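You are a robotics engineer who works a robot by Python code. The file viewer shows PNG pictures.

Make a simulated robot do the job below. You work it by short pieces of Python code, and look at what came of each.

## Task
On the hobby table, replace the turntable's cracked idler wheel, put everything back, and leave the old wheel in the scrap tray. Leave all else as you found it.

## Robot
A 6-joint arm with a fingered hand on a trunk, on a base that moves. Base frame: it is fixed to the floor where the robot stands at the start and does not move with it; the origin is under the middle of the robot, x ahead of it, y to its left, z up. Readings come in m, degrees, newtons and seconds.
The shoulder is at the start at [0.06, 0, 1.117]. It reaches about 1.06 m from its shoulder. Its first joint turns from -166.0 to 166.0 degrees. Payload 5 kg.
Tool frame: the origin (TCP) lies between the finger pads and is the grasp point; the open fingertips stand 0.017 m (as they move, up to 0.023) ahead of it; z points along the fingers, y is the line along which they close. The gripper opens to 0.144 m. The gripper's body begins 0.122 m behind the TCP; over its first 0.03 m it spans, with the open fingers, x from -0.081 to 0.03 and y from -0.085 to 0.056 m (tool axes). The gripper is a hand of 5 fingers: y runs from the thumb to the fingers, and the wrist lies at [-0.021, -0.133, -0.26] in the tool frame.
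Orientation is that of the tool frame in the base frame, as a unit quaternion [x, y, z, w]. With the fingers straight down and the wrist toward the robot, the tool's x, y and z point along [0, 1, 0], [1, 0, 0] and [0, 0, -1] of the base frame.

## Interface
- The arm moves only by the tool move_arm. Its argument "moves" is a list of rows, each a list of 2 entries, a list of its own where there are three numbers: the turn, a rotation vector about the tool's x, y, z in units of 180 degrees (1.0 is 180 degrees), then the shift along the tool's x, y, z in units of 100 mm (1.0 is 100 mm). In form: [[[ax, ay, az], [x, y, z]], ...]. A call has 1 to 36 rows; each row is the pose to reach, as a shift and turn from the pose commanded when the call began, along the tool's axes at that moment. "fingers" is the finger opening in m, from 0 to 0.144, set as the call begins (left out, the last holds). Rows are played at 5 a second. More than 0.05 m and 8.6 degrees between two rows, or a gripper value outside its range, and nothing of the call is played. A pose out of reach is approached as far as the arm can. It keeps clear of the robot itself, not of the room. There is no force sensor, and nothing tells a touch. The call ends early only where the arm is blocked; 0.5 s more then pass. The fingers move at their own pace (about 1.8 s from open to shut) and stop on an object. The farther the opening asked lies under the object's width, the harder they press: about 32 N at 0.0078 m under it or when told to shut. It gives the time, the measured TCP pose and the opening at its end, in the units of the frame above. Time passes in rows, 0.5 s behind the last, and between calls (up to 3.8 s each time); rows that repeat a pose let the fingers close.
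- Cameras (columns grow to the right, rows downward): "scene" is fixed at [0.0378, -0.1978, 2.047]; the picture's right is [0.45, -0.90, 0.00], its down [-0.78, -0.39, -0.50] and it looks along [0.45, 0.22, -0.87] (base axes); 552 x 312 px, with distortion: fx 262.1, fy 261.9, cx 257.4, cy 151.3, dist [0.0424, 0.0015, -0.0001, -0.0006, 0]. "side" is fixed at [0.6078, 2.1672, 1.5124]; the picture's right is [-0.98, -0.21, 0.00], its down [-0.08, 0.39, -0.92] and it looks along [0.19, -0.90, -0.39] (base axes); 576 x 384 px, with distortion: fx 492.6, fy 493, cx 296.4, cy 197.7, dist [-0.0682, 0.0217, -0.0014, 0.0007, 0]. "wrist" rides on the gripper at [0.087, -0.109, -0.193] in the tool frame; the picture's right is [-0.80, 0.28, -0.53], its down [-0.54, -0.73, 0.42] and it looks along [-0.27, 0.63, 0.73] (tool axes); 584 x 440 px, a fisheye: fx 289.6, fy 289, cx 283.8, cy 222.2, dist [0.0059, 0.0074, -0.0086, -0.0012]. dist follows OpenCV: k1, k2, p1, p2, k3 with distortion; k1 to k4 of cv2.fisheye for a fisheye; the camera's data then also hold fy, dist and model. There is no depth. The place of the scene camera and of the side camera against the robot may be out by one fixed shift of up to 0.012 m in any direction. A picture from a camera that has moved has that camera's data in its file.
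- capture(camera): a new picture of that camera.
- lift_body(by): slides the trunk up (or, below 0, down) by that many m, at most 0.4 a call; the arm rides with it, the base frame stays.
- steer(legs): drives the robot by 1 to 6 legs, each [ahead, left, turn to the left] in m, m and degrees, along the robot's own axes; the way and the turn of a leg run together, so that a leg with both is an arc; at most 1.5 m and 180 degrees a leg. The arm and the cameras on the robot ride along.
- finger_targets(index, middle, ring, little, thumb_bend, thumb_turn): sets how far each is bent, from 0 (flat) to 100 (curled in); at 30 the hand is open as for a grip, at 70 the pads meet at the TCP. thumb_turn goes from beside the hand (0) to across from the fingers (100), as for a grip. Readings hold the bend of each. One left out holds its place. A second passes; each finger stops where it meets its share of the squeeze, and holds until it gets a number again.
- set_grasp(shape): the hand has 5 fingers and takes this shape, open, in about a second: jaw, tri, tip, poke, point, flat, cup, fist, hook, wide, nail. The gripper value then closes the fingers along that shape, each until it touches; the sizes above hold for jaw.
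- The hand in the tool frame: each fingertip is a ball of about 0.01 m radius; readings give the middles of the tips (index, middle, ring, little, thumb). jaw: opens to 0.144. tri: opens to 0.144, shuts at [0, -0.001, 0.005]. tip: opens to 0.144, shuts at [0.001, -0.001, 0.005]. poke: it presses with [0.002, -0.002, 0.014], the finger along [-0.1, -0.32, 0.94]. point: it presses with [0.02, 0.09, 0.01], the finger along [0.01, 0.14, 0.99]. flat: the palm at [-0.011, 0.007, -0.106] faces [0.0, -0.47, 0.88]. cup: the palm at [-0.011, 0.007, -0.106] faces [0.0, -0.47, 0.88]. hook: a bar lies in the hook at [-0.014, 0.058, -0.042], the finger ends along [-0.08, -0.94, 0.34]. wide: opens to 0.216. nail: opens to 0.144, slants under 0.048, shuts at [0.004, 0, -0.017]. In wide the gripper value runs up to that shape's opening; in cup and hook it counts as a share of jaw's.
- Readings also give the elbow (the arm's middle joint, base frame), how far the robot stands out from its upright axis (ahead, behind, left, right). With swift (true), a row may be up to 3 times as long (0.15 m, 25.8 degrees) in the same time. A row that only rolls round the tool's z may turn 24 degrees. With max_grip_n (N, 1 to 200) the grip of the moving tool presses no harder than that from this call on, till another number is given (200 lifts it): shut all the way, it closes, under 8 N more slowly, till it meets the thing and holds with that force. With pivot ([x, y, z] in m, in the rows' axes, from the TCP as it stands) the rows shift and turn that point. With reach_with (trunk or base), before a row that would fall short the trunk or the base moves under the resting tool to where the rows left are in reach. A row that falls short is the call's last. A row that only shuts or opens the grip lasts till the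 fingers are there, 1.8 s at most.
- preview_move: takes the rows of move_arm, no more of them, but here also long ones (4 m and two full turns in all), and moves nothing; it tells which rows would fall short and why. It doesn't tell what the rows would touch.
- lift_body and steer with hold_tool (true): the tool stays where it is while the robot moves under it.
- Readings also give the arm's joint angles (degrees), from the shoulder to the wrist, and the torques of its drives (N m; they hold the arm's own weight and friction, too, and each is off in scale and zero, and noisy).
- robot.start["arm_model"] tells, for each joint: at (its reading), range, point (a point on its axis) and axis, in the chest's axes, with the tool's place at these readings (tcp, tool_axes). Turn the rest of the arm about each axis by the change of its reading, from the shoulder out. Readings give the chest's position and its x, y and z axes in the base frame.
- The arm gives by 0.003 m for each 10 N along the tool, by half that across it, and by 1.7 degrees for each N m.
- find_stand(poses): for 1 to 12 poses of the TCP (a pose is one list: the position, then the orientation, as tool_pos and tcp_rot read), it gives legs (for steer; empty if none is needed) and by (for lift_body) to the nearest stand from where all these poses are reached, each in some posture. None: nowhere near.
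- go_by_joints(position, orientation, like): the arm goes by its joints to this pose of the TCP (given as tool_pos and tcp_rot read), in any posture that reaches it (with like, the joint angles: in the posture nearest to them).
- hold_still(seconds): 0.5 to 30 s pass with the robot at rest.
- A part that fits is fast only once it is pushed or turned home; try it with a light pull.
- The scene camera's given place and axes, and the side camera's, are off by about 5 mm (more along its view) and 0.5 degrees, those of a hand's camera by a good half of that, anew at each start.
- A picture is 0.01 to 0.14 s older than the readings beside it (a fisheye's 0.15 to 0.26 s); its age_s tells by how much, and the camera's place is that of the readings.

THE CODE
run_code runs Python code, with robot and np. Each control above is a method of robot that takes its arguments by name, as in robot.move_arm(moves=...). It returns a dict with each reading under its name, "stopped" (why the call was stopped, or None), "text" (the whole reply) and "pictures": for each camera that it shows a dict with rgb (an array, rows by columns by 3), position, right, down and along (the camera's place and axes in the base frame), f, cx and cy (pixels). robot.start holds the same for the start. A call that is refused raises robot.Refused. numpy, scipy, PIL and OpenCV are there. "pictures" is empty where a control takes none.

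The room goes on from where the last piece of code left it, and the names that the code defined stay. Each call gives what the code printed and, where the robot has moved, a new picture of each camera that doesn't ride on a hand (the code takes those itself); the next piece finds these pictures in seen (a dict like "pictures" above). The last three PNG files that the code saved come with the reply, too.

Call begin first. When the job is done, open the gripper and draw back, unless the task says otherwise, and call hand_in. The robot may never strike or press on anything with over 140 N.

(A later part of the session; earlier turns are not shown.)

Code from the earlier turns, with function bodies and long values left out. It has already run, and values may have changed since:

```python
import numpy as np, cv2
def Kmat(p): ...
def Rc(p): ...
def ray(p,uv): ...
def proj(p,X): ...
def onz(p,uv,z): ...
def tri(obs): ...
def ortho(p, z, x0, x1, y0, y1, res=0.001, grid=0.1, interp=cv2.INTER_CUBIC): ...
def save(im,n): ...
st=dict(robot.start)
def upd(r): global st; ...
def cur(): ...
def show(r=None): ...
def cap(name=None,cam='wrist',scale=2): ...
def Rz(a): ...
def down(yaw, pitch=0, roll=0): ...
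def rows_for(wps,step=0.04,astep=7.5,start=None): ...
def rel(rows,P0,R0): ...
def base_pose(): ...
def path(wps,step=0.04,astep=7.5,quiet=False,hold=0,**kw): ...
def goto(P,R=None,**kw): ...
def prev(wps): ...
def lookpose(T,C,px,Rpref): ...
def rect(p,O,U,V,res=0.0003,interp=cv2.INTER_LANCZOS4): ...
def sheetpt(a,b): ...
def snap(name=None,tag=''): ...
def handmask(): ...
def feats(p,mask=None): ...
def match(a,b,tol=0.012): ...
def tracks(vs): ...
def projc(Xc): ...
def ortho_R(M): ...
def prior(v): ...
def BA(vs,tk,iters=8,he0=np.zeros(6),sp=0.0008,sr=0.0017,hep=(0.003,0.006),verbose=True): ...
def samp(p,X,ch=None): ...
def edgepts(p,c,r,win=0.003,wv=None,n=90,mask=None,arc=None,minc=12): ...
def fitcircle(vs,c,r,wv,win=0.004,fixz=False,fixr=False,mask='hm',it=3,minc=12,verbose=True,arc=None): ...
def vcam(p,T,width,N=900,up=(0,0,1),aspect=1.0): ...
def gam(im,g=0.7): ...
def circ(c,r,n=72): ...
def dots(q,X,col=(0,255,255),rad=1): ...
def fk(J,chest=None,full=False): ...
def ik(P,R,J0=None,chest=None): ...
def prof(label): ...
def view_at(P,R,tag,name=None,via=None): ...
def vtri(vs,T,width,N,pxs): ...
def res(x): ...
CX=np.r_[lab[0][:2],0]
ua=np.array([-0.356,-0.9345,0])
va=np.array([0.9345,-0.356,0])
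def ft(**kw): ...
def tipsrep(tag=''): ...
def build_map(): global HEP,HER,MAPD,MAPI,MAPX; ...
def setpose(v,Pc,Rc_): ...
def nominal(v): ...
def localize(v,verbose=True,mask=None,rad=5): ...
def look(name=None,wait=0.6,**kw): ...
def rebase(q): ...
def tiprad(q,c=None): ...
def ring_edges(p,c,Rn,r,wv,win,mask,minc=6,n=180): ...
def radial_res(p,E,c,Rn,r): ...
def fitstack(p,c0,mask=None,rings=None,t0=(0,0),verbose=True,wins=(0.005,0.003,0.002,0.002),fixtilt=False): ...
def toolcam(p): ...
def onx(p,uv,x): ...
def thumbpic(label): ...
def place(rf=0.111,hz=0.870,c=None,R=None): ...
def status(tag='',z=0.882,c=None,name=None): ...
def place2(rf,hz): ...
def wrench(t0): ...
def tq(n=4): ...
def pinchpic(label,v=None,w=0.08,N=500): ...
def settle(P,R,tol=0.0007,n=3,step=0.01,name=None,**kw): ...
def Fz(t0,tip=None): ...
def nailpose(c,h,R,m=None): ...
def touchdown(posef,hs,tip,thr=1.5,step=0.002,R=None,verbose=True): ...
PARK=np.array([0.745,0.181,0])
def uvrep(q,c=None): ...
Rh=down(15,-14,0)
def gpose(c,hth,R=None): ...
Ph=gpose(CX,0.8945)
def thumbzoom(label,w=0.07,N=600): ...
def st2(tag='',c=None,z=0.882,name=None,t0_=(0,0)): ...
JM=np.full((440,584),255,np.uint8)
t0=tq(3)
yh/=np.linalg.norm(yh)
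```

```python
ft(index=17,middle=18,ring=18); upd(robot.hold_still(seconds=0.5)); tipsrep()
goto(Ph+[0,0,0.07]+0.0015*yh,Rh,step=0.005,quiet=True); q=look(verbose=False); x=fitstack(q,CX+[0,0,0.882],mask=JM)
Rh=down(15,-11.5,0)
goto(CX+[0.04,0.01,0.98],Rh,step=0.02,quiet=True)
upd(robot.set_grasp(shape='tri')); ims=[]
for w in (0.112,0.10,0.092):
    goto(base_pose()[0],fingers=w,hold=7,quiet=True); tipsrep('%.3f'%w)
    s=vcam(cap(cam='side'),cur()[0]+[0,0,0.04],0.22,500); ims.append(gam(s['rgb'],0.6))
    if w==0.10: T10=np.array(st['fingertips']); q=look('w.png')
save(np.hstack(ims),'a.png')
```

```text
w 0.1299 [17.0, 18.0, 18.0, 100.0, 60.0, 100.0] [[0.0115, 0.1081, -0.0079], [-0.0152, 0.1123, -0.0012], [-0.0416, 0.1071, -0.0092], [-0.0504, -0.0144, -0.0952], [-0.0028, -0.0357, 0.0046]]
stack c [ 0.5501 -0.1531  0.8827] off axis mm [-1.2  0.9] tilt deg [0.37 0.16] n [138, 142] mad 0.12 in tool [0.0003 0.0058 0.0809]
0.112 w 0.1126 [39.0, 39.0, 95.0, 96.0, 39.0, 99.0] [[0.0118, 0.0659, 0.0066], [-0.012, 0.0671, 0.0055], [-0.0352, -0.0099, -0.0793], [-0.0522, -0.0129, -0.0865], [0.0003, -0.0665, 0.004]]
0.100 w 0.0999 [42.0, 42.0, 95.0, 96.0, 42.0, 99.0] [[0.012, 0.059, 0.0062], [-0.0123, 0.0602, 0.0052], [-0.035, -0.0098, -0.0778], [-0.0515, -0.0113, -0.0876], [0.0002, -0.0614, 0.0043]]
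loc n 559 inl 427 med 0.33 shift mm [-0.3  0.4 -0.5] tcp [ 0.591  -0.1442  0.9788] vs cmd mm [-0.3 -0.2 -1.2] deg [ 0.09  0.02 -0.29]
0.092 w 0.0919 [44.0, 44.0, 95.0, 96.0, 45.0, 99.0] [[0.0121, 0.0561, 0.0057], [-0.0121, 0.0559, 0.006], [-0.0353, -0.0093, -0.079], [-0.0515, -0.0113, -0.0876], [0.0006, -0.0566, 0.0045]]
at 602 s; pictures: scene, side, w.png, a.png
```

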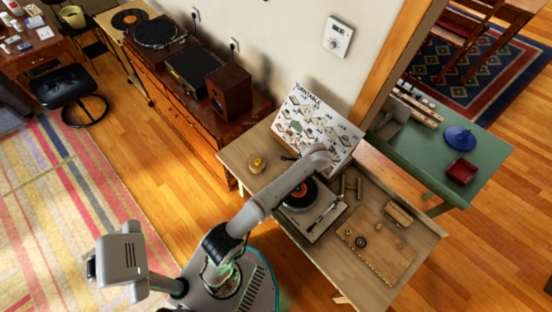

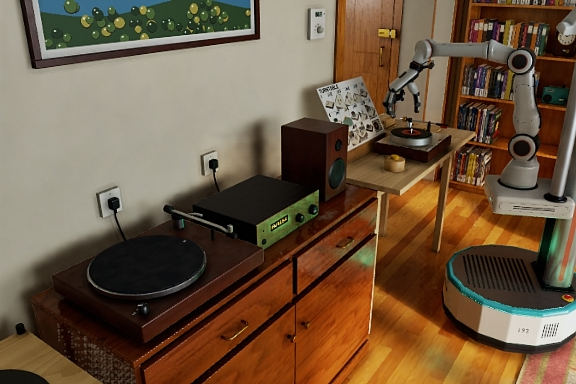

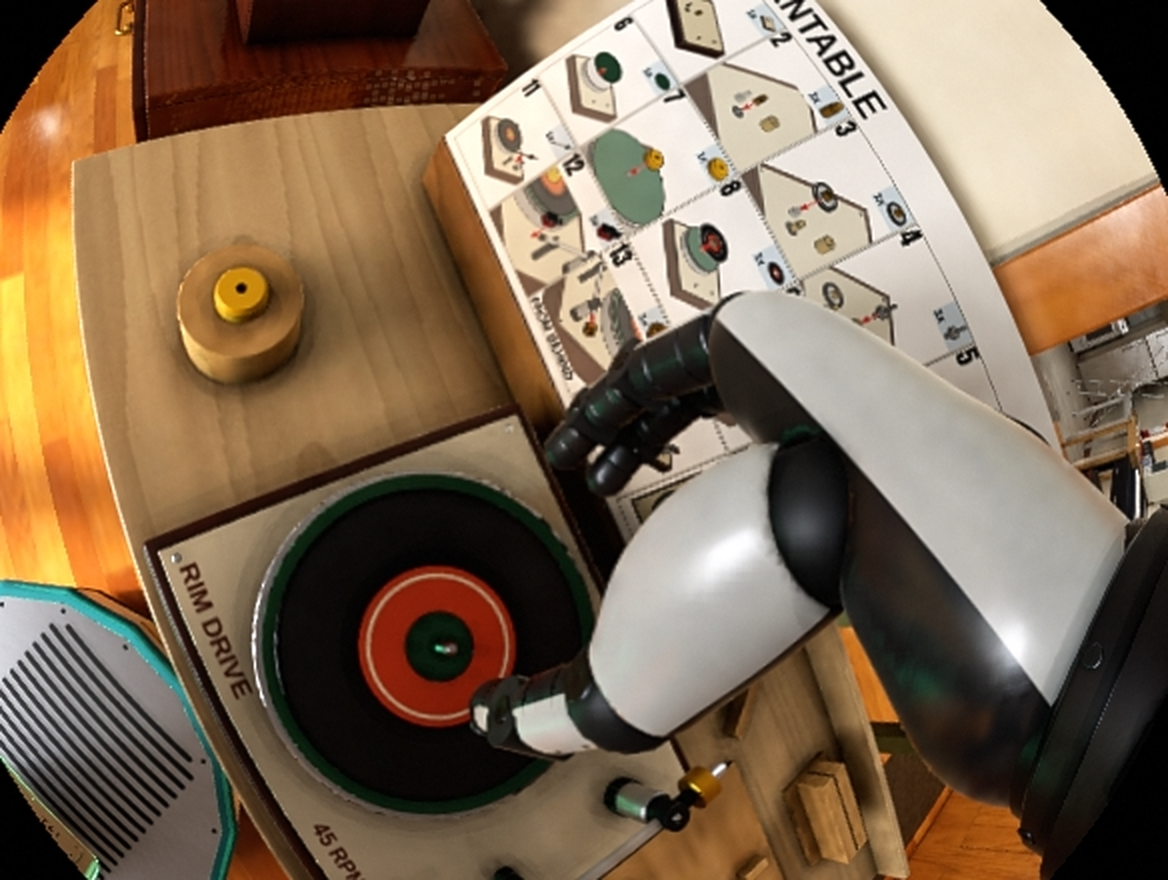

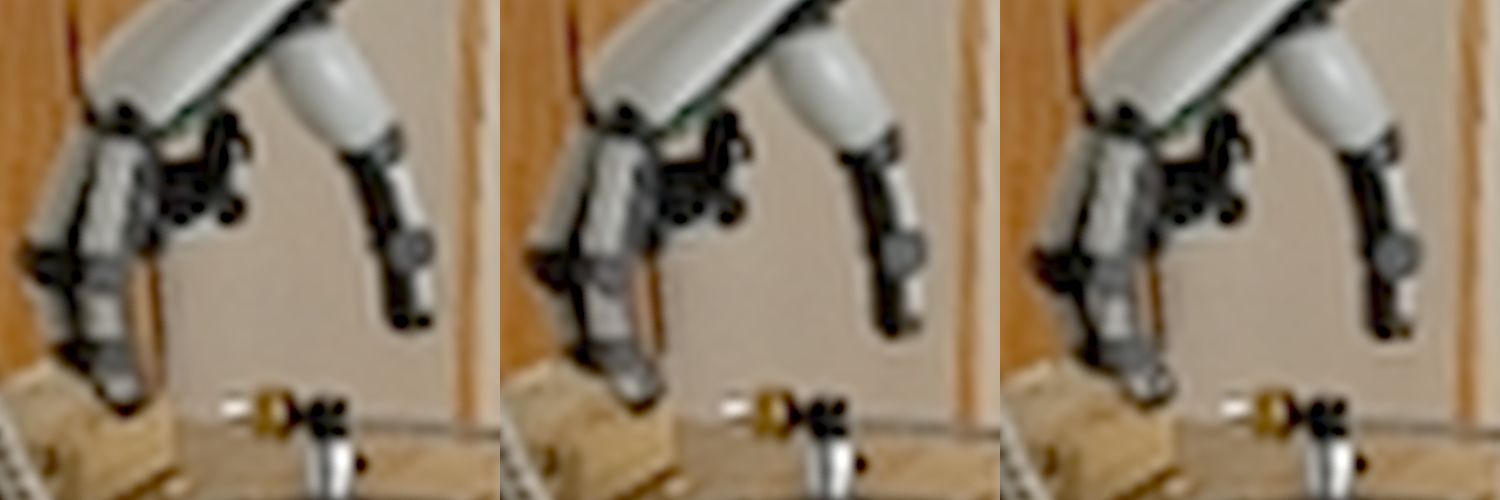

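```python
Rh=down(15,-10.5,0)
THc=np.array([0.0003,-0.063,0.0042]); FC=np.array([[0.012,0.062,0.006],[-0.0122,0.0622,0.0055]])
Ph=gpose(CX,0.8955); tw=Ph+Rh.apply(np.vstack([FC,THc])); print(Ph,np.linalg.norm(tw[:,:2]-CX[:2],axis=1),tw[:,2],ik(Ph,Rh),ik(gpose(PARK,0.825),Rh))
yh=Rh.apply([0,1,0]); yh[2]=0; yh/=np.linalg.norm(yh); xh=np.array([-yh[1],yh[0],0])
goto(Ph+[0,0,0.05],Rh,step=0.02,fingers=0.111,hold=3,quiet=True)
q=settle(Ph+[0,0,0.022],Rh,step=0.01,tol=0.0006); tiprad(q)
q=settle(Ph+[0,0,0.003],Rh,step=0.004,tol=0.0006); t0=tq(3)
JM=np.full((440,584),255,np.uint8)
cv2.fillPoly(JM,[np.array([(268,222),(285,190),(310,170),(350,150),(370,138),(410,140),(584,250),(584,440),(490,440),(450,390),(415,315),(380,342),(330,380),(290,384),(232,370),(230,345),(250,333),(290,322),(302,270),(315,250),(290,250)])],0)
q=st2('hover')
goto(Ph,Rh,step=0.001,hold=1,quiet=True); q=st2('low',name='w.png')
def thumbzoom(label,w=0.07,N=600):
    v=cap(); t=np.array(st['fingertips'])[4]; vv=vcam(toolcam(v),[0.0,-0.052,0.004],w,N,up=(0,0,-1)); vv['rgb']=gam(vv['rgb'],0.55); dots(vv,t,rad=3); cv2.putText(vv['rgb'],label,(5,N-10),0,0.6,(255,255,0),2); return vv['rgb']
save(thumbzoom('low'),'a.png')
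```

```text
[ 0.5984 -0.1417  0.8881] [0.1092 0.1096 0.014 ] [0.871  0.8714 0.8955] (array([ 21.6685,   8.9517,   0.    ,  96.4202,   1.8643,  63.6348, -62.3503]), np.float64(1.3198949996728171e-11), np.float64(0.11401876816301777)) (array([-12.8695,  41.7143,   0.    ,  58.8019, -15.6107,  62.0105, -19.339 ]), np.float64(6.737333991194097e-14), np.float64(0.07289890518655837))
  settle err mm [ 0.2 -0.4 -0.4] deg [-0.06  0.09 -0.28]
rad [0.1131 0.1136 0.0649 0.0747 0.0184] z [0.8918 0.8919 0.9892 0.998  0.9175]
  settle err mm [ 0.7 -0.3 -0.3] deg [-0.06  0.09 -0.28]
  settle err mm [-0.3  0.6 -0.1] deg [0.02 0.13 0.24]
hover F [-0.1 -0.2  0.1] dev [-0.3  0.6 -0.1] [0.  0.1 0.2] bend [39.0, 39.0, 95.0, 96.0, 39.0, 99.0]
   rad [0.113  0.1134 0.0645] z [0.8731 0.8731 0.9704] thumb (left,fwd,z) 0.6 -18.6 0.8988 tool [ 0.0004 -0.0674  0.0048]
stack c [ 0.5502 -0.1532  0.8825] off axis mm [-1.1  0.8] tilt deg [0.3  0.27] n [139, 121] mad 0.12 in tool [ 0.0008 -0.047   0.0175]
low F [-0.3  0.1  0.1] dev [-0.5 -0.2 -0.5] [0.  0.1 0.2] bend [39.0, 39.0, 95.0, 96.0, 39.0, 99.0]
   rad [0.1126 0.113  0.0645] z [0.8697 0.8697 0.967 ] thumb (left,fwd,z) -0.1 -18.9 0.8953 tool [ 0.0004 -0.0674  0.0048]
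stack c [ 0.5502 -0.1533  0.8824] off axis mm [-1.1  0.8] tilt deg [0.21 0.28] n [136, 115] mad 0.13 in tool [ 0.0015 -0.0473  0.0142]
at 612 s; pictures: scene, side, w.png, a.png
```

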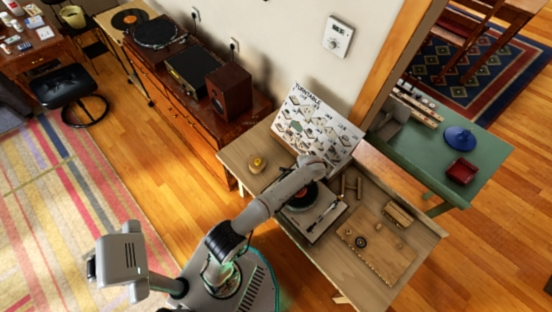

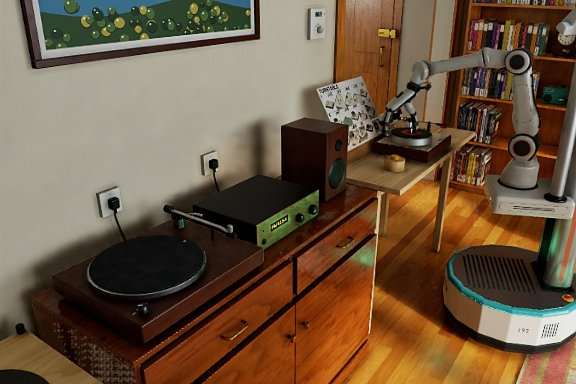

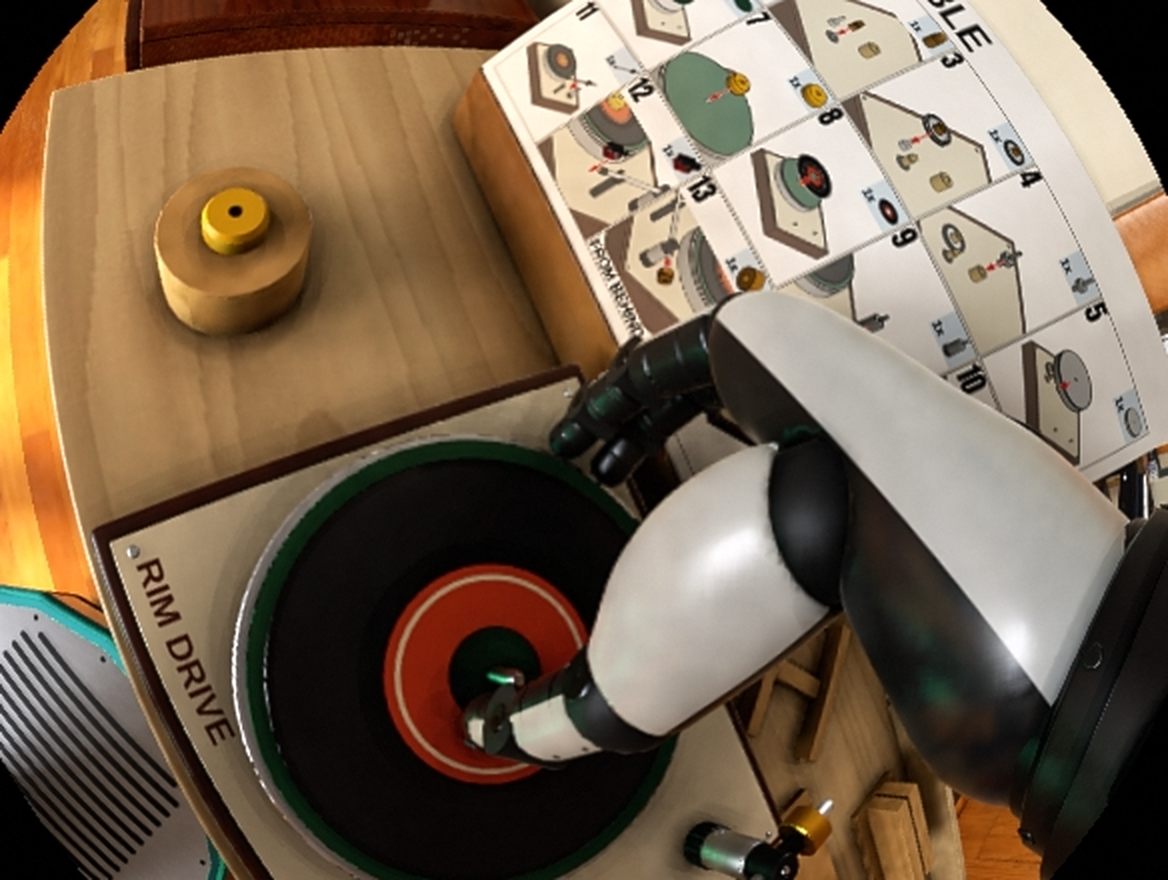

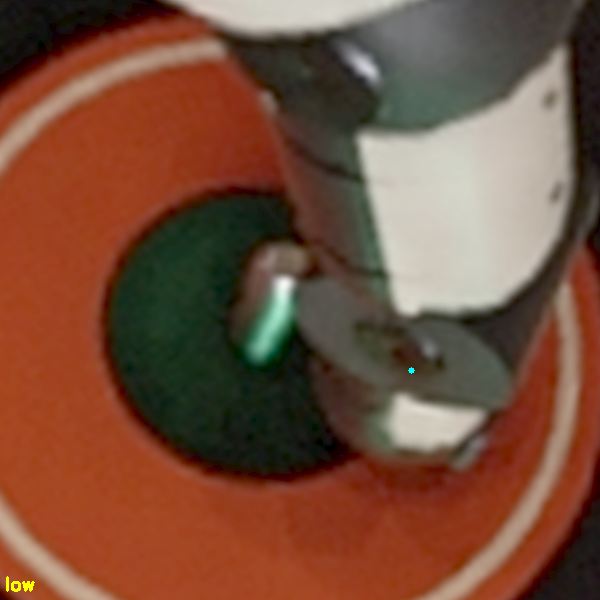

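```python
Ph=Ph+0.0004*yh
goto(Ph,Rh,fingers=0.106,hold=3,quiet=True)
goto(Ph+[0,0,-0.002],Rh,step=0.001,hold=1,quiet=True); q=st2('lower')
goto(base_pose()[0],fingers=0.085,max_grip_n=7,hold=7,quiet=True); q=st2('7N'); print(st['width']); a0=thumbzoom('7N')
goto(base_pose()[0],fingers=0.085,max_grip_n=22,hold=6,quiet=True); q=st2('22N'); print(st['width'])
save(np.hstack([a0,thumbzoom('22N')]),'a.png')
```

```text
lower F [ 0.3 -0.1 -0.1] dev [-0.2 -0.3 -0.1] [0.  0.1 0.2] bend [40.0, 40.0, 95.0, 96.0, 40.0, 99.0]
   rad [0.1099 0.1097 0.0655] z [0.8685 0.8693 0.9651] thumb (left,fwd,z) -0.7 -15.9 0.894 tool [ 0.     -0.0651  0.0041]
stack c [ 0.5505 -0.1531  0.8824] off axis mm [-0.8  1. ] tilt deg [0.27 0.36] n [137, 113] mad 0.12 in tool [ 0.0018 -0.0478  0.0127]
7N F [-0.5  1.2 -0.3] dev [-0.2 -0.1 -0.2] [0.  0.  0.3] bend [42.0, 43.0, 100.0, 100.0, 42.0, 99.0]
   rad [0.1071 0.1062 0.0698] z [0.8704 0.8692 0.9784] thumb (left,fwd,z) -0.1 -11.8 0.893 tool [ 0.0004 -0.0609  0.0041]
stack c [ 0.5507 -0.153   0.8825] off axis mm [-0.6  1. ] tilt deg [0.3  0.45] n [137, 112] mad 0.13 in tool [ 0.0017 -0.0477  0.0123]
0.0984
22N F [ 2.  -0.8  1.6] dev [0.1 0.1 0.6] [0.  0.1 0.3] bend [43.0, 43.0, 100.0, 100.0, 44.0, 99.0]
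   rad [0.1074 0.1071 0.0702] z [0.8701 0.8699 0.9792] thumb (left,fwd,z) -0.3 -10.3 0.8942 tool [ 0.0001 -0.0598  0.0036]
stack c [ 0.5511 -0.1527  0.8833] off axis mm [-0.2  1.4] tilt deg [-0.07  0.3 ] n [137, 115] mad 0.11 in tool [ 0.0018 -0.0475  0.0124]
0.0974
at 632 s; pictures: scene, side, a.png
```

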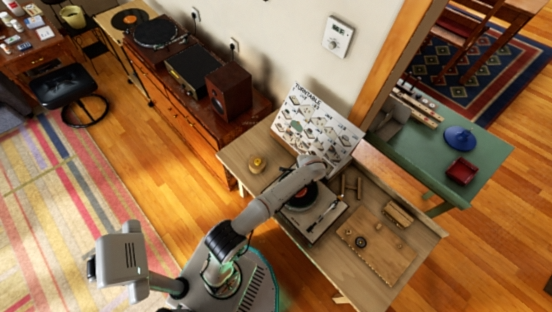

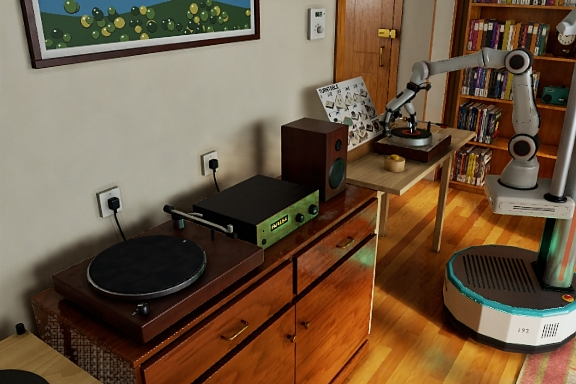

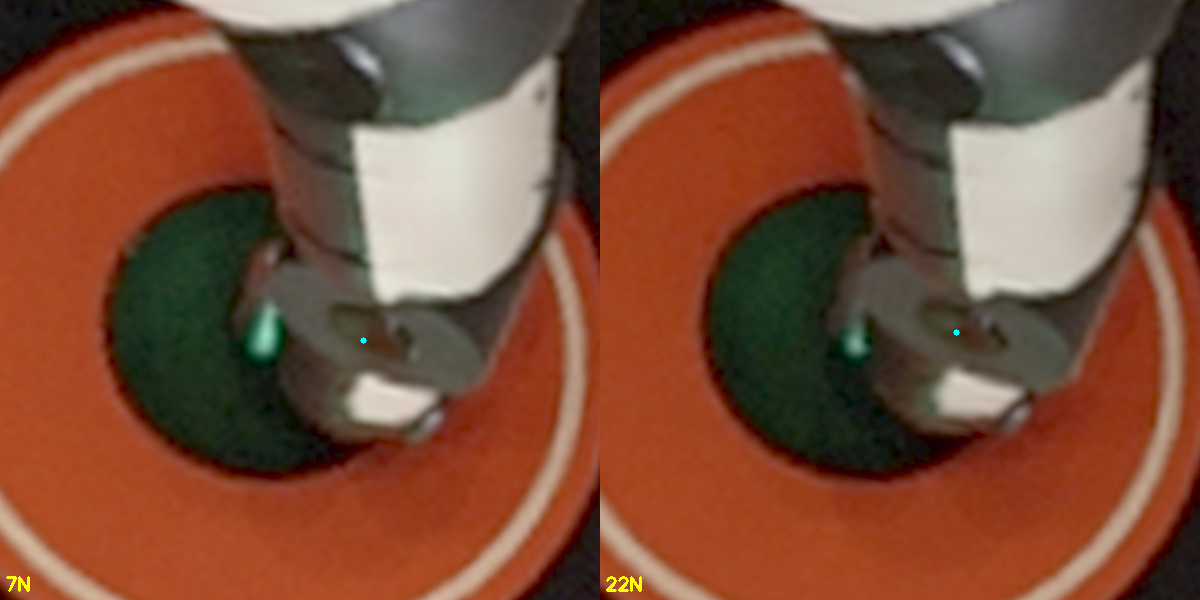

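```python
Pl=base_pose()[0].copy()
z=0.883
for dz in (0.003,0.007):
    goto(Pl+[0,0,dz],Rh,step=0.001,hold=1,quiet=True); q=st2('up %.3f'%dz,z=z+0.001); z=q['stack'][2]; print(st['width'])
save(thumbzoom('up'),'a.png')
```

```text
up 0.003 F [ 1.6 -0.7 -2.7] dev [ 0.   0.2 -1. ] [ 0.2 -0.5  0.3] bend [42.0, 43.0, 100.0, 100.0, 44.0, 99.0]
   rad [0.1075 0.1074 0.0693] z [0.8721 0.8722 0.9808] thumb (left,fwd,z) 0.3 -9.0 0.8948 tool [ 0.0007 -0.0584  0.0036]
stack c [ 0.5517 -0.1527  0.8838] off axis mm [0.4 1.3] tilt deg [ 0.6  -0.19] n [137, 115] mad 0.10 in tool [ 0.0015 -0.047   0.0127]
0.0973
up 0.007 F [ 2.2 -0.2 -5.9] dev [-0.5  0.7 -3.3] [ 0.3 -0.9  0.4] bend [42.0, 42.0, 100.0, 100.0, 44.0, 99.0]
   rad [0.1073 0.1068 0.0681] z [0.8741 0.8741 0.9825] thumb (left,fwd,z) 0.9 -8.8 0.8942 tool [ 0.0006 -0.0575  0.0053]
stack c [ 0.5514 -0.1525  0.8838] off axis mm [0.1 1.5] tilt deg [ 0.62 -1.25] n [137, 117] mad 0.12 in tool [ 0.0011 -0.0466  0.0139]
0.0974
at 644 s; pictures: scene, side, a.png
```

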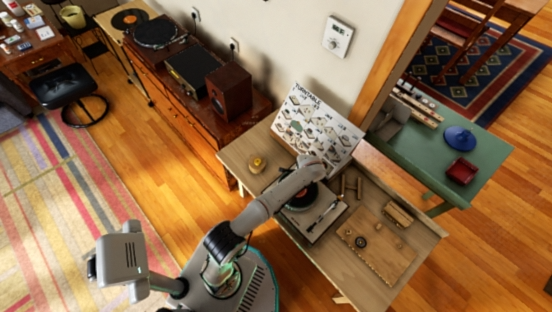

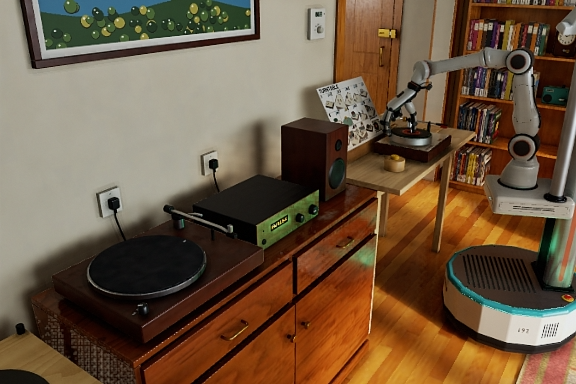

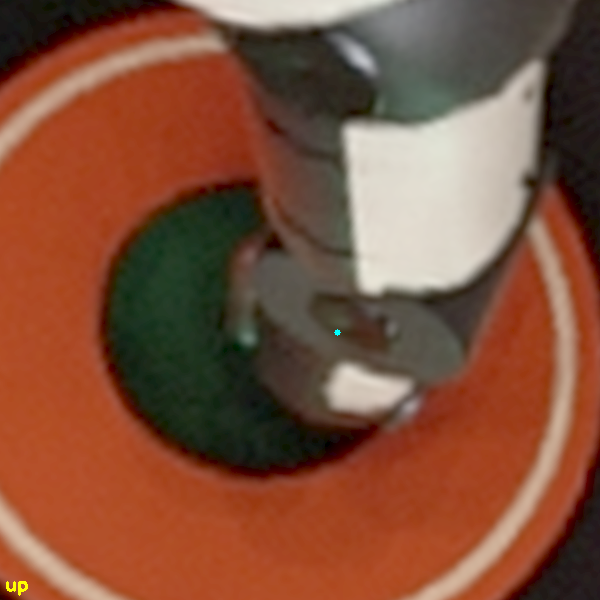

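```python
for dz in (0.010,0.013):
    goto(Pl+[0,0,dz],Rh,step=0.001,hold=1,quiet=True); q=st2('up %.3f'%dz,z=z+0.001,t0_=q['stack'][3:]); z=q['stack'][2]; print(st['width'])
save(thumbzoom('up'),'a.png')
```

```text
up 0.010 F [ 5.2 -2.8  0.7] dev [1.  0.3 1.6] [-0.   0.1  0.4] bend [43.0, 43.0, 100.0, 100.0, 46.0, 99.0]
   rad [0.1083 0.1074 0.0712] z [0.8809 0.881  0.9902] thumb (left,fwd,z) -0.3 -4.1 0.9036 tool [ 0.0002 -0.0544  0.0042]
stack c [ 0.5513 -0.1528  0.8848] off axis mm [0.  1.2] tilt deg [ 1.68 -4.26] n [141, 135] mad 0.12 in tool [ 0.0017 -0.0466  0.0219]
0.0925
up 0.013 F [ 4.8 -4.1 -2.7] dev [ 0.8  0.3 -0.4] [-0.   0.2  0.3] bend [43.0, 43.0, 100.0, 100.0, 46.0, 100.0]
   rad [0.1081 0.1071 0.0711] z [0.8819 0.882  0.9912] thumb (left,fwd,z) -1.0 -3.7 0.904 tool [-0.0005 -0.0537  0.0049]
stack c [ 0.5512 -0.1528  0.8852] off axis mm [-0.1  1.2] tilt deg [ 1.92 -4.45] n [140, 135] mad 0.11 in tool [ 0.0016 -0.0463  0.0226]
0.093
at 656 s; pictures: scene, side, a.png
```

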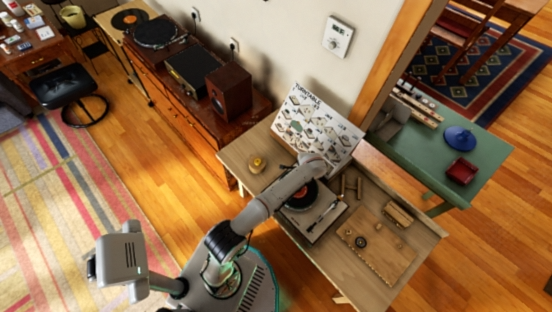

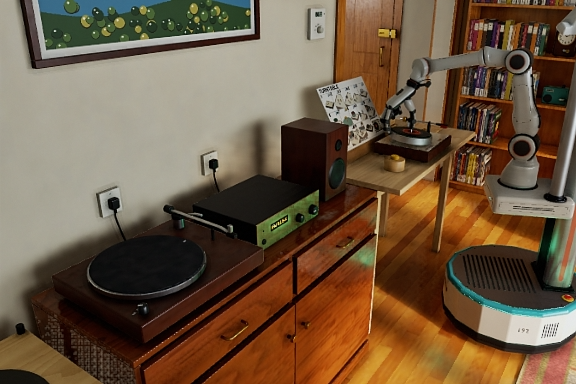

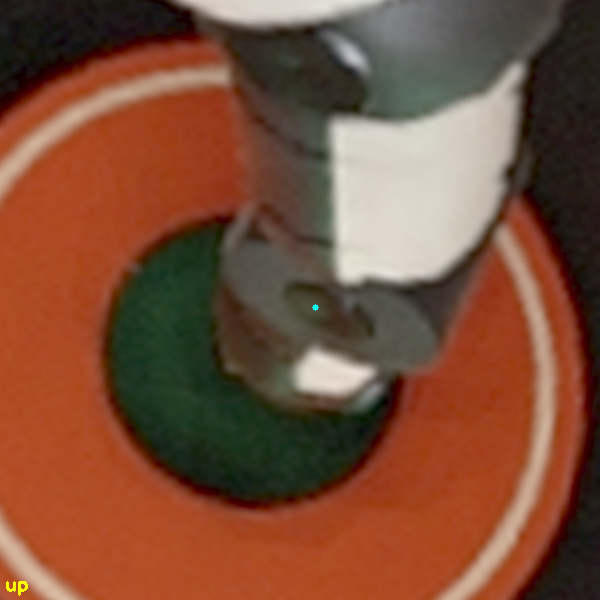

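```python
goto(Pl+[0,0,0.007],Rh,step=0.001,hold=1,quiet=True)
goto(base_pose()[0],fingers=0.114,hold=5,quiet=True); q=st2('open')
goto(Pl+[0,0,0.05],Rh,step=0.005,hold=1,quiet=True); q=look(verbose=False); x=fitstack(q,CX+[0,0,0.882],mask=JM)
Rs=down(0,2,0)
goto(CX+[0,0,0.97],Rs,step=0.02,quiet=True)
upd(robot.set_grasp(shape='tip'))
for w in (0.007,0.014):
    goto(base_pose()[0],fingers=w,hold=9,quiet=True,max_grip_n=200); tipsrep('%.3f'%w)
    if w==0.007: a0=pinchpic('tip 7',w=0.06,N=600)
mid=np.array([0.0008,0,0.0047])
q=settle(nailpose(CX,0.915,Rs),Rs,step=0.01,tol=0.0005,name='w.png')
save(np.hstack([a0,pinchpic('hover',w=0.06,N=600)]),'a.png')
```

```text
open F [-0.3  0.2  0.2] dev [-1.3  0.2  0.2] [-0.   0.1  0.2] bend [38.0, 38.0, 95.0, 96.0, 38.0, 99.0]
   rad [0.1131 0.1147 0.0635] z [0.8761 0.876  0.9727] thumb (left,fwd,z) -0.0 -21.0 0.9019 tool [-0.0001 -0.0693  0.0043]
stack c [ 0.5494 -0.1532  0.8826] off axis mm [-1.9  0.8] tilt deg [0.27 0.34] n [141, 124] mad 0.12 in tool [ 0.0012 -0.0467  0.0197]
stack c [ 0.5495 -0.1533  0.8826] off axis mm [-1.8  0.7] tilt deg [0.29 0.37] n [140, 145] mad 0.14 in tool [ 0.0008 -0.0395  0.0612]
0.007 w 0.0056 [67.0, 93.0, 95.0, 96.0, 68.0, 100.0] [[0.0002, 0.0137, 0.0057], [-0.0121, -0.0045, -0.0671], [-0.0353, -0.0098, -0.0791], [-0.0508, -0.011, -0.0884], [-0.0006, -0.0151, 0.0042]]
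tip 7 0.0056 [[0.0002, 0.0137, 0.0057], [-0.0121, -0.0045, -0.0671], [-0.0006, -0.0151, 0.0042]]
0.014 w 0.0128 [66.0, 93.0, 95.0, 96.0, 66.0, 100.0] [[0.0004, 0.0154, 0.0054], [-0.0121, -0.0045, -0.0671], [-0.0353, -0.0098, -0.0791], [-0.0508, -0.011, -0.0884], [-0.0006, -0.0185, 0.004]]
  settle err mm [ 0.1 -0.8  0.2] deg [ 0.21 -0.02  0.19]
  settle err mm [ 0.   0.3 -0.6] deg [0.21 0.01 0.19]
  settle err mm [-0.3  0.   0.5] deg [-0.16 -0.2  -0.3 ]
hover 0.0128 [[0.0004, 0.0154, 0.0054], [-0.0121, -0.0045, -0.0671], [-0.0006, -0.0185, 0.004]]
at 676 s; pictures: scene, side, w.png, a.png
```

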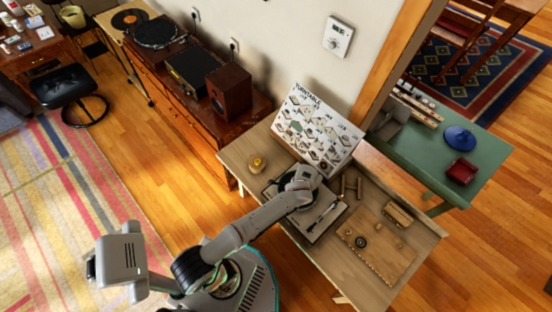

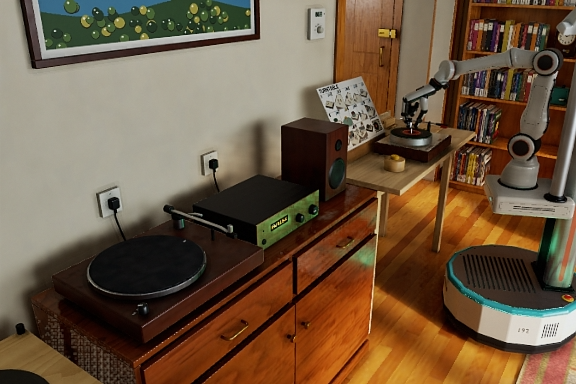

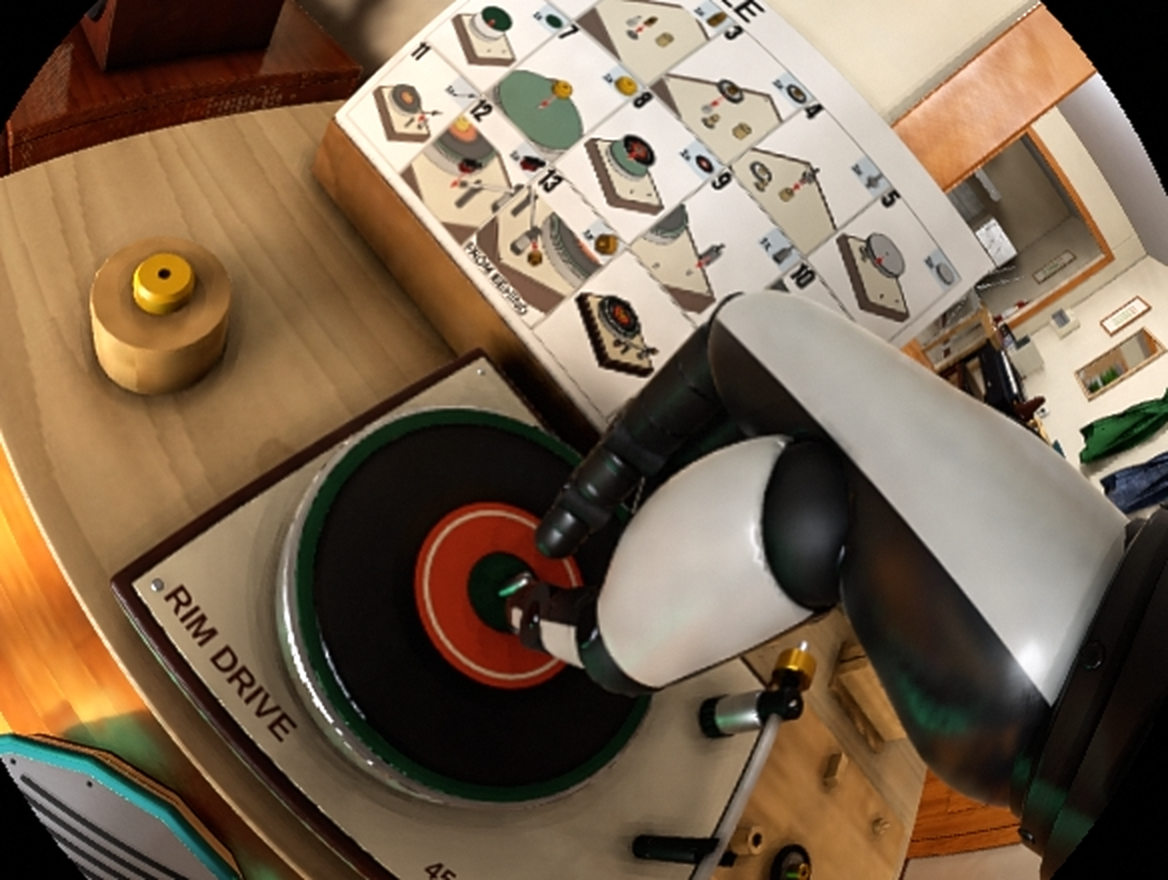

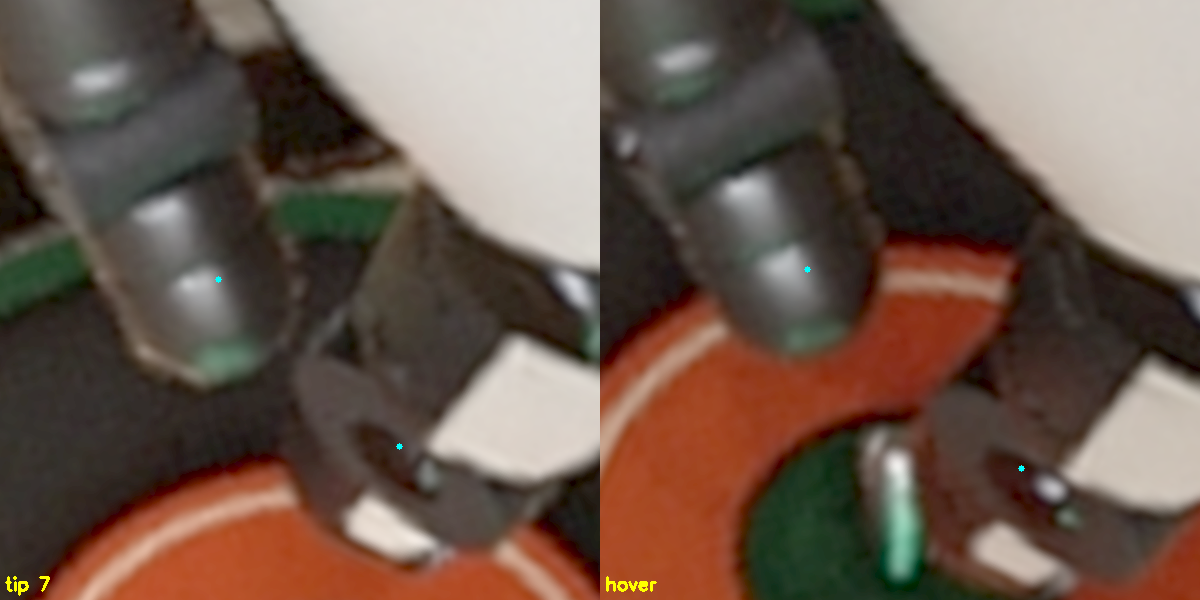

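```python
mid=np.array([0.0013,-0.0008,0.0047])
TM=np.full((440,584),255,np.uint8)
cv2.fillPoly(TM,[np.array([(262,268),(280,235),(305,205),(350,150),(370,138),(410,140),(584,250),(584,440),(490,440),(450,390),(415,310),(375,325),(325,355),(295,345),(250,320),(248,290)])],0)
def st3(tag='',c=None,z=0.882,name=None,t0_=(0,0),mask=None):
    c=CX if c is None else c
    tq(2); F=Fz(t0,mid); q=look(name,wait=0,verbose=False); tw=q['T'][0]+q['T'][1].apply(q['tips'])
    yv=q['T'][1].apply([0,1,0]); yv[2]=0; yv/=np.linalg.norm(yv); xv=np.array([-yv[1],yv[0],0]); Fw=F[0]*va+F[1]*ua
    print(tag,'F(left,fwd,z)',np.array([Fw@xv,Fw@yv,F[2]]).round(1),'dev',((q['T'][0]-base_pose()[0])*1000).round(1),'w',st['width'])
    print('   tips (left,fwd,z)',[[round(float((t-c)@xv*1000),1),round(float((t-c)@yv*1000),1),round(float(t[2]),4)] for t in tw[[0,4]]],q['tips'][[0,4]].tolist())
    q['stack']=fitstack(q,np.array([c[0],c[1],z]),mask=TM if mask is None else mask,t0=t0_); return q
q=settle(nailpose(CX,0.900,Rs),Rs,step=0.004,tol=0.0005); t0=tq(3)
h,q=touchdown(lambda h:nailpose(CX,h,Rs),[0.897,0.8945,0.893,0.8915,0.890],mid,thr=1.0,R=Rs)
goto(nailpose(CX,h+0.0008,Rs),Rs,step=0.002,hold=1,quiet=True); q=st3('down')
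goto(base_pose()[0],fingers=0.0,max_grip_n=6,hold=8,quiet=True); q=st3('6N'); ims=[pinchpic('6N',w=0.06,N=500)]
for f in (12,18):
    goto(base_pose()[0],fingers=0.0,max_grip_n=f,hold=5,quiet=True); q=st3('%dN'%f); ims.append(pinchpic('%dN'%f,w=0.06,N=500))
    if np.abs(q['stack'][3:]).max()>0.025: break
save(np.hstack(ims),'a.png')
```

```text
settle err mm [-0.6 -0.2  0.2] deg [-0.17 -0.19 -0.3 ]
  settle err mm [-0.4  0.3 -0.4] deg [-0.35  0.25  0.2 ]
  settle err mm [0.1 0.6 0. ] deg [-0.06 -0.08  0.2 ]
h 0.8945 F [-0.3  0.6  2.1] dev [-0.3 -0.2  1.5]
down F(left,fwd,z) [-0.5  0.   1.9] dev [-0.2 -0.2  0.7] w 0.0127
   tips (left,fwd,z) [[-1.1, 16.0, 0.8959], [-1.0, -16.9, 0.8958]] [[0.0004, 0.0154, 0.0054], [0.0005, -0.0174, 0.0044]]
stack c [ 0.5492 -0.1532  0.8828] off axis mm [-2.1  0.8] tilt deg [0.28 0.14] n [109, 128] mad 0.15 in tool [ 0.0023 -0.0031  0.0179]
6N F(left,fwd,z) [-0.9 -2.8 -2. ] dev [ 0.1  0.4 -0.2] w 0.0017
   tips (left,fwd,z) [[1.5, 11.3, 0.8942], [-1.4, -12.3, 0.8952]] [[0.0024, 0.0104, 0.006], [-0.0005, -0.0132, 0.0041]]
stack c [ 0.5494 -0.1531  0.8825] off axis mm [-1.9  0.9] tilt deg [0.09 0.29] n [109, 129] mad 0.14 in tool [ 0.0018 -0.0032  0.0172]
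6N 0.0017 [[0.0024, 0.0104, 0.006], [-0.0118, -0.003, -0.0838], [-0.0005, -0.0132, 0.0041]]
12N F(left,fwd,z) [-1. -2. -2.] dev [ 0.2  0.4 -0.3] w 0.0013
   tips (left,fwd,z) [[1.3, 11.1, 0.8939], [-1.4, -12.2, 0.8951]] [[0.0022, 0.01, 0.0062], [-0.0005, -0.0132, 0.0041]]
stack c [ 0.5494 -0.1531  0.8824] off axis mm [-1.9  1. ] tilt deg [0.07 0.2 ] n [109, 129] mad 0.13 in tool [ 0.0019 -0.0034  0.0172]
12N 0.0013 [[0.0022, 0.01, 0.0062], [-0.0118, -0.003, -0.0838], [-0.0005, -0.0132, 0.0041]]
18N F(left,fwd,z) [-1.2 -1.8 -2.4] dev [ 0.2  0.3 -0.4] w 0.0014
   tips (left,fwd,z) [[0.2, 9.9, 0.8937], [-1.3, -10.9, 0.8953]] [[0.0012, 0.0088, 0.0063], [-0.0003, -0.0119, 0.0039]]
stack c [ 0.5494 -0.1529  0.8826] off axis mm [-1.9  1.1] tilt deg [-0.16  0.55] n [109, 128] mad 0.14 in tool [ 0.002  -0.0034  0.0169]
18N 0.0014 [[0.0012, 0.0088, 0.0063], [-0.0118, -0.003, -0.0838], [-0.0003, -0.0119, 0.0039]]
at 696 s; pictures: scene, side, a.png
```

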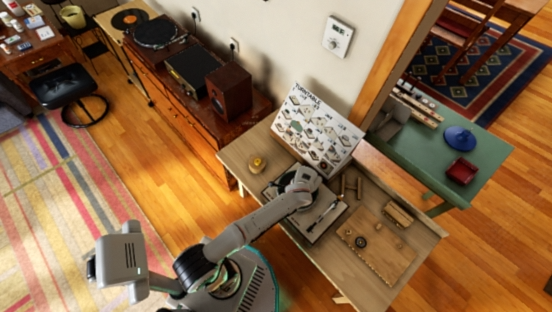

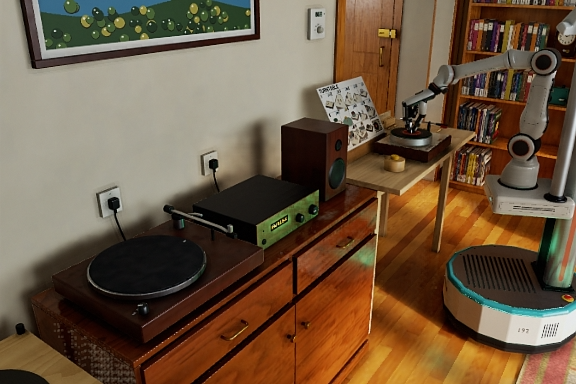

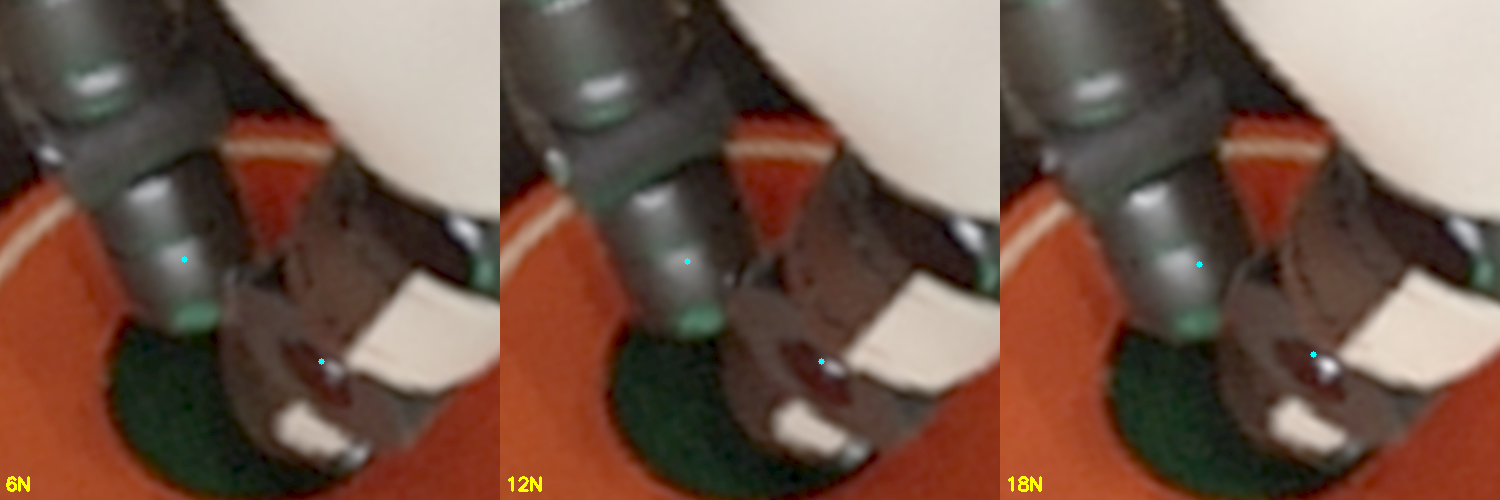

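```python
goto(base_pose()[0],fingers=0.0,max_grip_n=3,hold=4,quiet=True)
goto(nailpose(CX,0.8905,Rs),Rs,step=0.001,hold=1,quiet=True); q=st3('pressed')
for f in (10,17,24):
    goto(base_pose()[0],fingers=0.0,max_grip_n=f,hold=4,quiet=True)
q=st3('24N'); ims=[pinchpic('24N',w=0.06,N=500)]
z=0.8826
for h in (0.896,0.900):
    if np.abs(q['stack'][3:]).max()>0.025: break
    goto(nailpose(CX,h,Rs),Rs,step=0.001,hold=1,quiet=True); q=st3('h %.3f'%h,z=z+0.001); z=q['stack'][2]; ims.append(pinchpic('%.3f'%h,w=0.06,N=500))
save(np.hstack(ims),'a.png')
```

```text
pressed F(left,fwd,z) [-1.  -0.9  4.6] dev [0.5 0.3 3.5] w 0.0013
   tips (left,fwd,z) [[1.7, 10.6, 0.8933], [-0.1, -12.8, 0.8933]] [[0.0027, 0.0093, 0.0058], [0.0009, -0.0141, 0.0049]]
stack c [ 0.5494 -0.1531  0.8823] off axis mm [-1.9  0.9] tilt deg [0.03 0.14] n [108, 128] mad 0.12 in tool [ 0.0019 -0.0036  0.0163]
24N F(left,fwd,z) [-1.5 -1.   3.8] dev [0.4 0.1 3.2] w 0.0005
   tips (left,fwd,z) [[3.3, 10.1, 0.8935], [-0.2, -11.5, 0.8941]] [[0.0045, 0.0088, 0.0053], [0.001, -0.0127, 0.0039]]
stack c [ 0.5494 -0.1531  0.8824] off axis mm [-1.9  0.9] tilt deg [0.14 0.29] n [108, 129] mad 0.15 in tool [ 0.002  -0.0036  0.0159]
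24N 0.0005 [[0.0045, 0.0088, 0.0053], [-0.0119, -0.0031, -0.0836], [0.001, -0.0127, 0.0039]]
h 0.896 F(left,fwd,z) [ 0.4 -3.4 -5.9] dev [-0.2  0.3 -1. ] w 0.0002
   tips (left,fwd,z) [[0.9, 9.7, 0.8936], [2.3, -10.8, 0.895]] [[0.0019, 0.009, 0.0065], [0.0033, -0.0114, 0.0043]]
stack c [ 0.5493 -0.152   0.8826] off axis mm [-2.  2.] tilt deg [-0.8   0.45] n [108, 128] mad 0.14 in tool [ 0.003  -0.0031  0.017 ]
0.896 0.0002 [[0.0019, 0.009, 0.0065], [-0.0119, -0.0031, -0.0836], [0.0033, -0.0114, 0.0043]]
h 0.900 F(left,fwd,z) [ 0.7 -3.6 -6. ] dev [ 0.1  0.7 -1.4] w 0.0003
   tips (left,fwd,z) [[1.3, 10.0, 0.8971], [1.5, -11.5, 0.8994]] [[0.0019, 0.009, 0.0065], [0.0021, -0.0124, 0.0034]]
stack c [ 0.5498 -0.1522  0.8863] off axis mm [-1.5  1.8] tilt deg [-0.33  1.21] n [108, 129] mad 0.14 in tool [ 0.0024 -0.0029  0.0169]
0.900 0.0003 [[0.0019, 0.009, 0.0065], [-0.0119, -0.0031, -0.0836], [0.0021, -0.0124, 0.0034]]
at 710 s; pictures: scene, side, a.png
```

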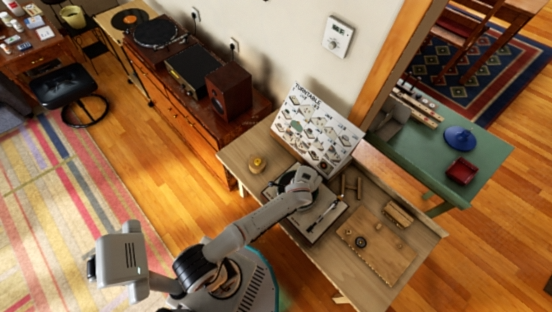

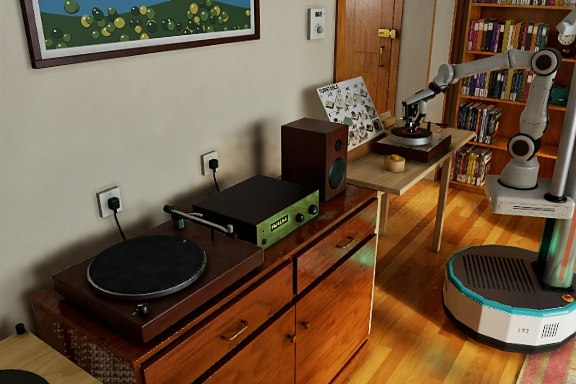

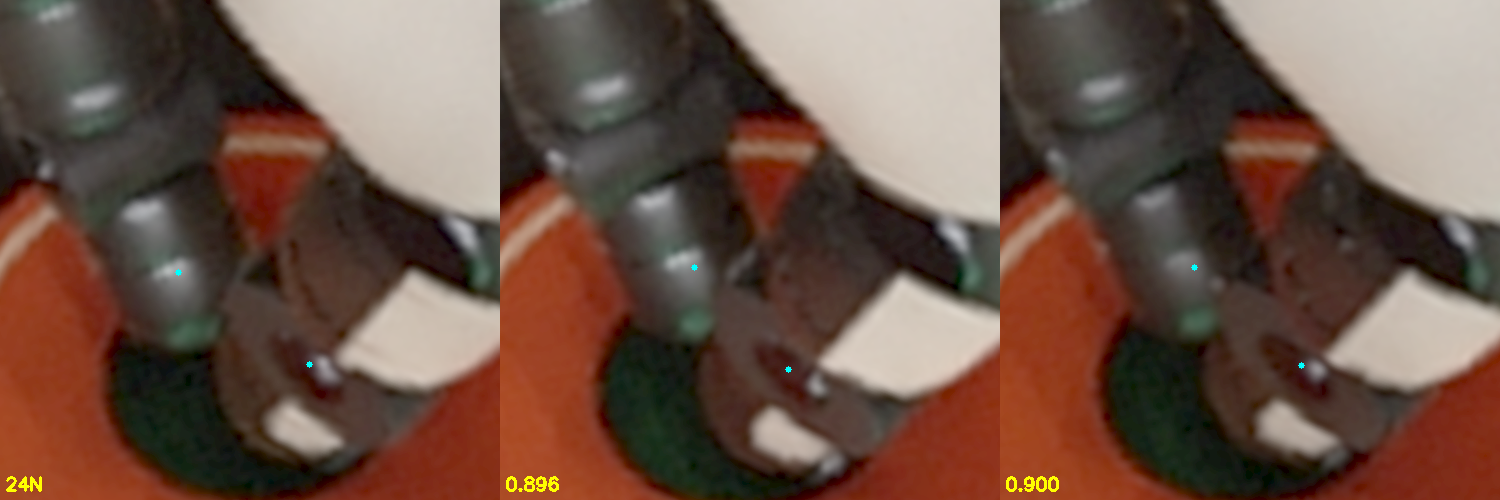

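```python
for i in range(3):
    upd(robot.hold_still(seconds=3)); q=st3('hold',z=0.8863,t0_=q['stack'][3:])
```

```text
hold F(left,fwd,z) [ 1.  -3.5 -6.1] dev [ 0.1  0.7 -1.4] w 0.0002
   tips (left,fwd,z) [[1.3, 10.0, 0.8971], [-0.6, -11.5, 0.8994]] [[0.0019, 0.009, 0.0065], [0.0, -0.0124, 0.0035]]
stack c [ 0.5497 -0.1531  0.8864] off axis mm [-1.6  0.9] tilt deg [0.45 1.64] n [108, 129] mad 0.14 in tool [ 0.0014 -0.003   0.0168]
hold F(left,fwd,z) [ 1.  -3.4 -6.1] dev [ 0.2  0.7 -1.4] w 0.0002
   tips (left,fwd,z) [[1.3, 10.0, 0.8972], [-0.6, -11.5, 0.8994]] [[0.0019, 0.009, 0.0065], [0.0, -0.0124, 0.0035]]
stack c [ 0.5497 -0.1532  0.8864] off axis mm [-1.6  0.8] tilt deg [0.41 1.62] n [108, 129] mad 0.15 in tool [ 0.0014 -0.003   0.0168]
hold F(left,fwd,z) [ 1.1 -3.8 -5.8] dev [ 0.2  0.7 -1.4] w 0.0003
   tips (left,fwd,z) [[1.3, 10.0, 0.8971], [-0.6, -11.5, 0.8993]] [[0.0019, 0.009, 0.0065], [0.0, -0.0124, 0.0035]]
stack c [ 0.5497 -0.1532  0.8865] off axis mm [-1.6  0.8] tilt deg [0.53 1.66] n [108, 129] mad 0.14 in tool [ 0.0014 -0.0031  0.0167]
at 722 s; pictures: scene, side
```

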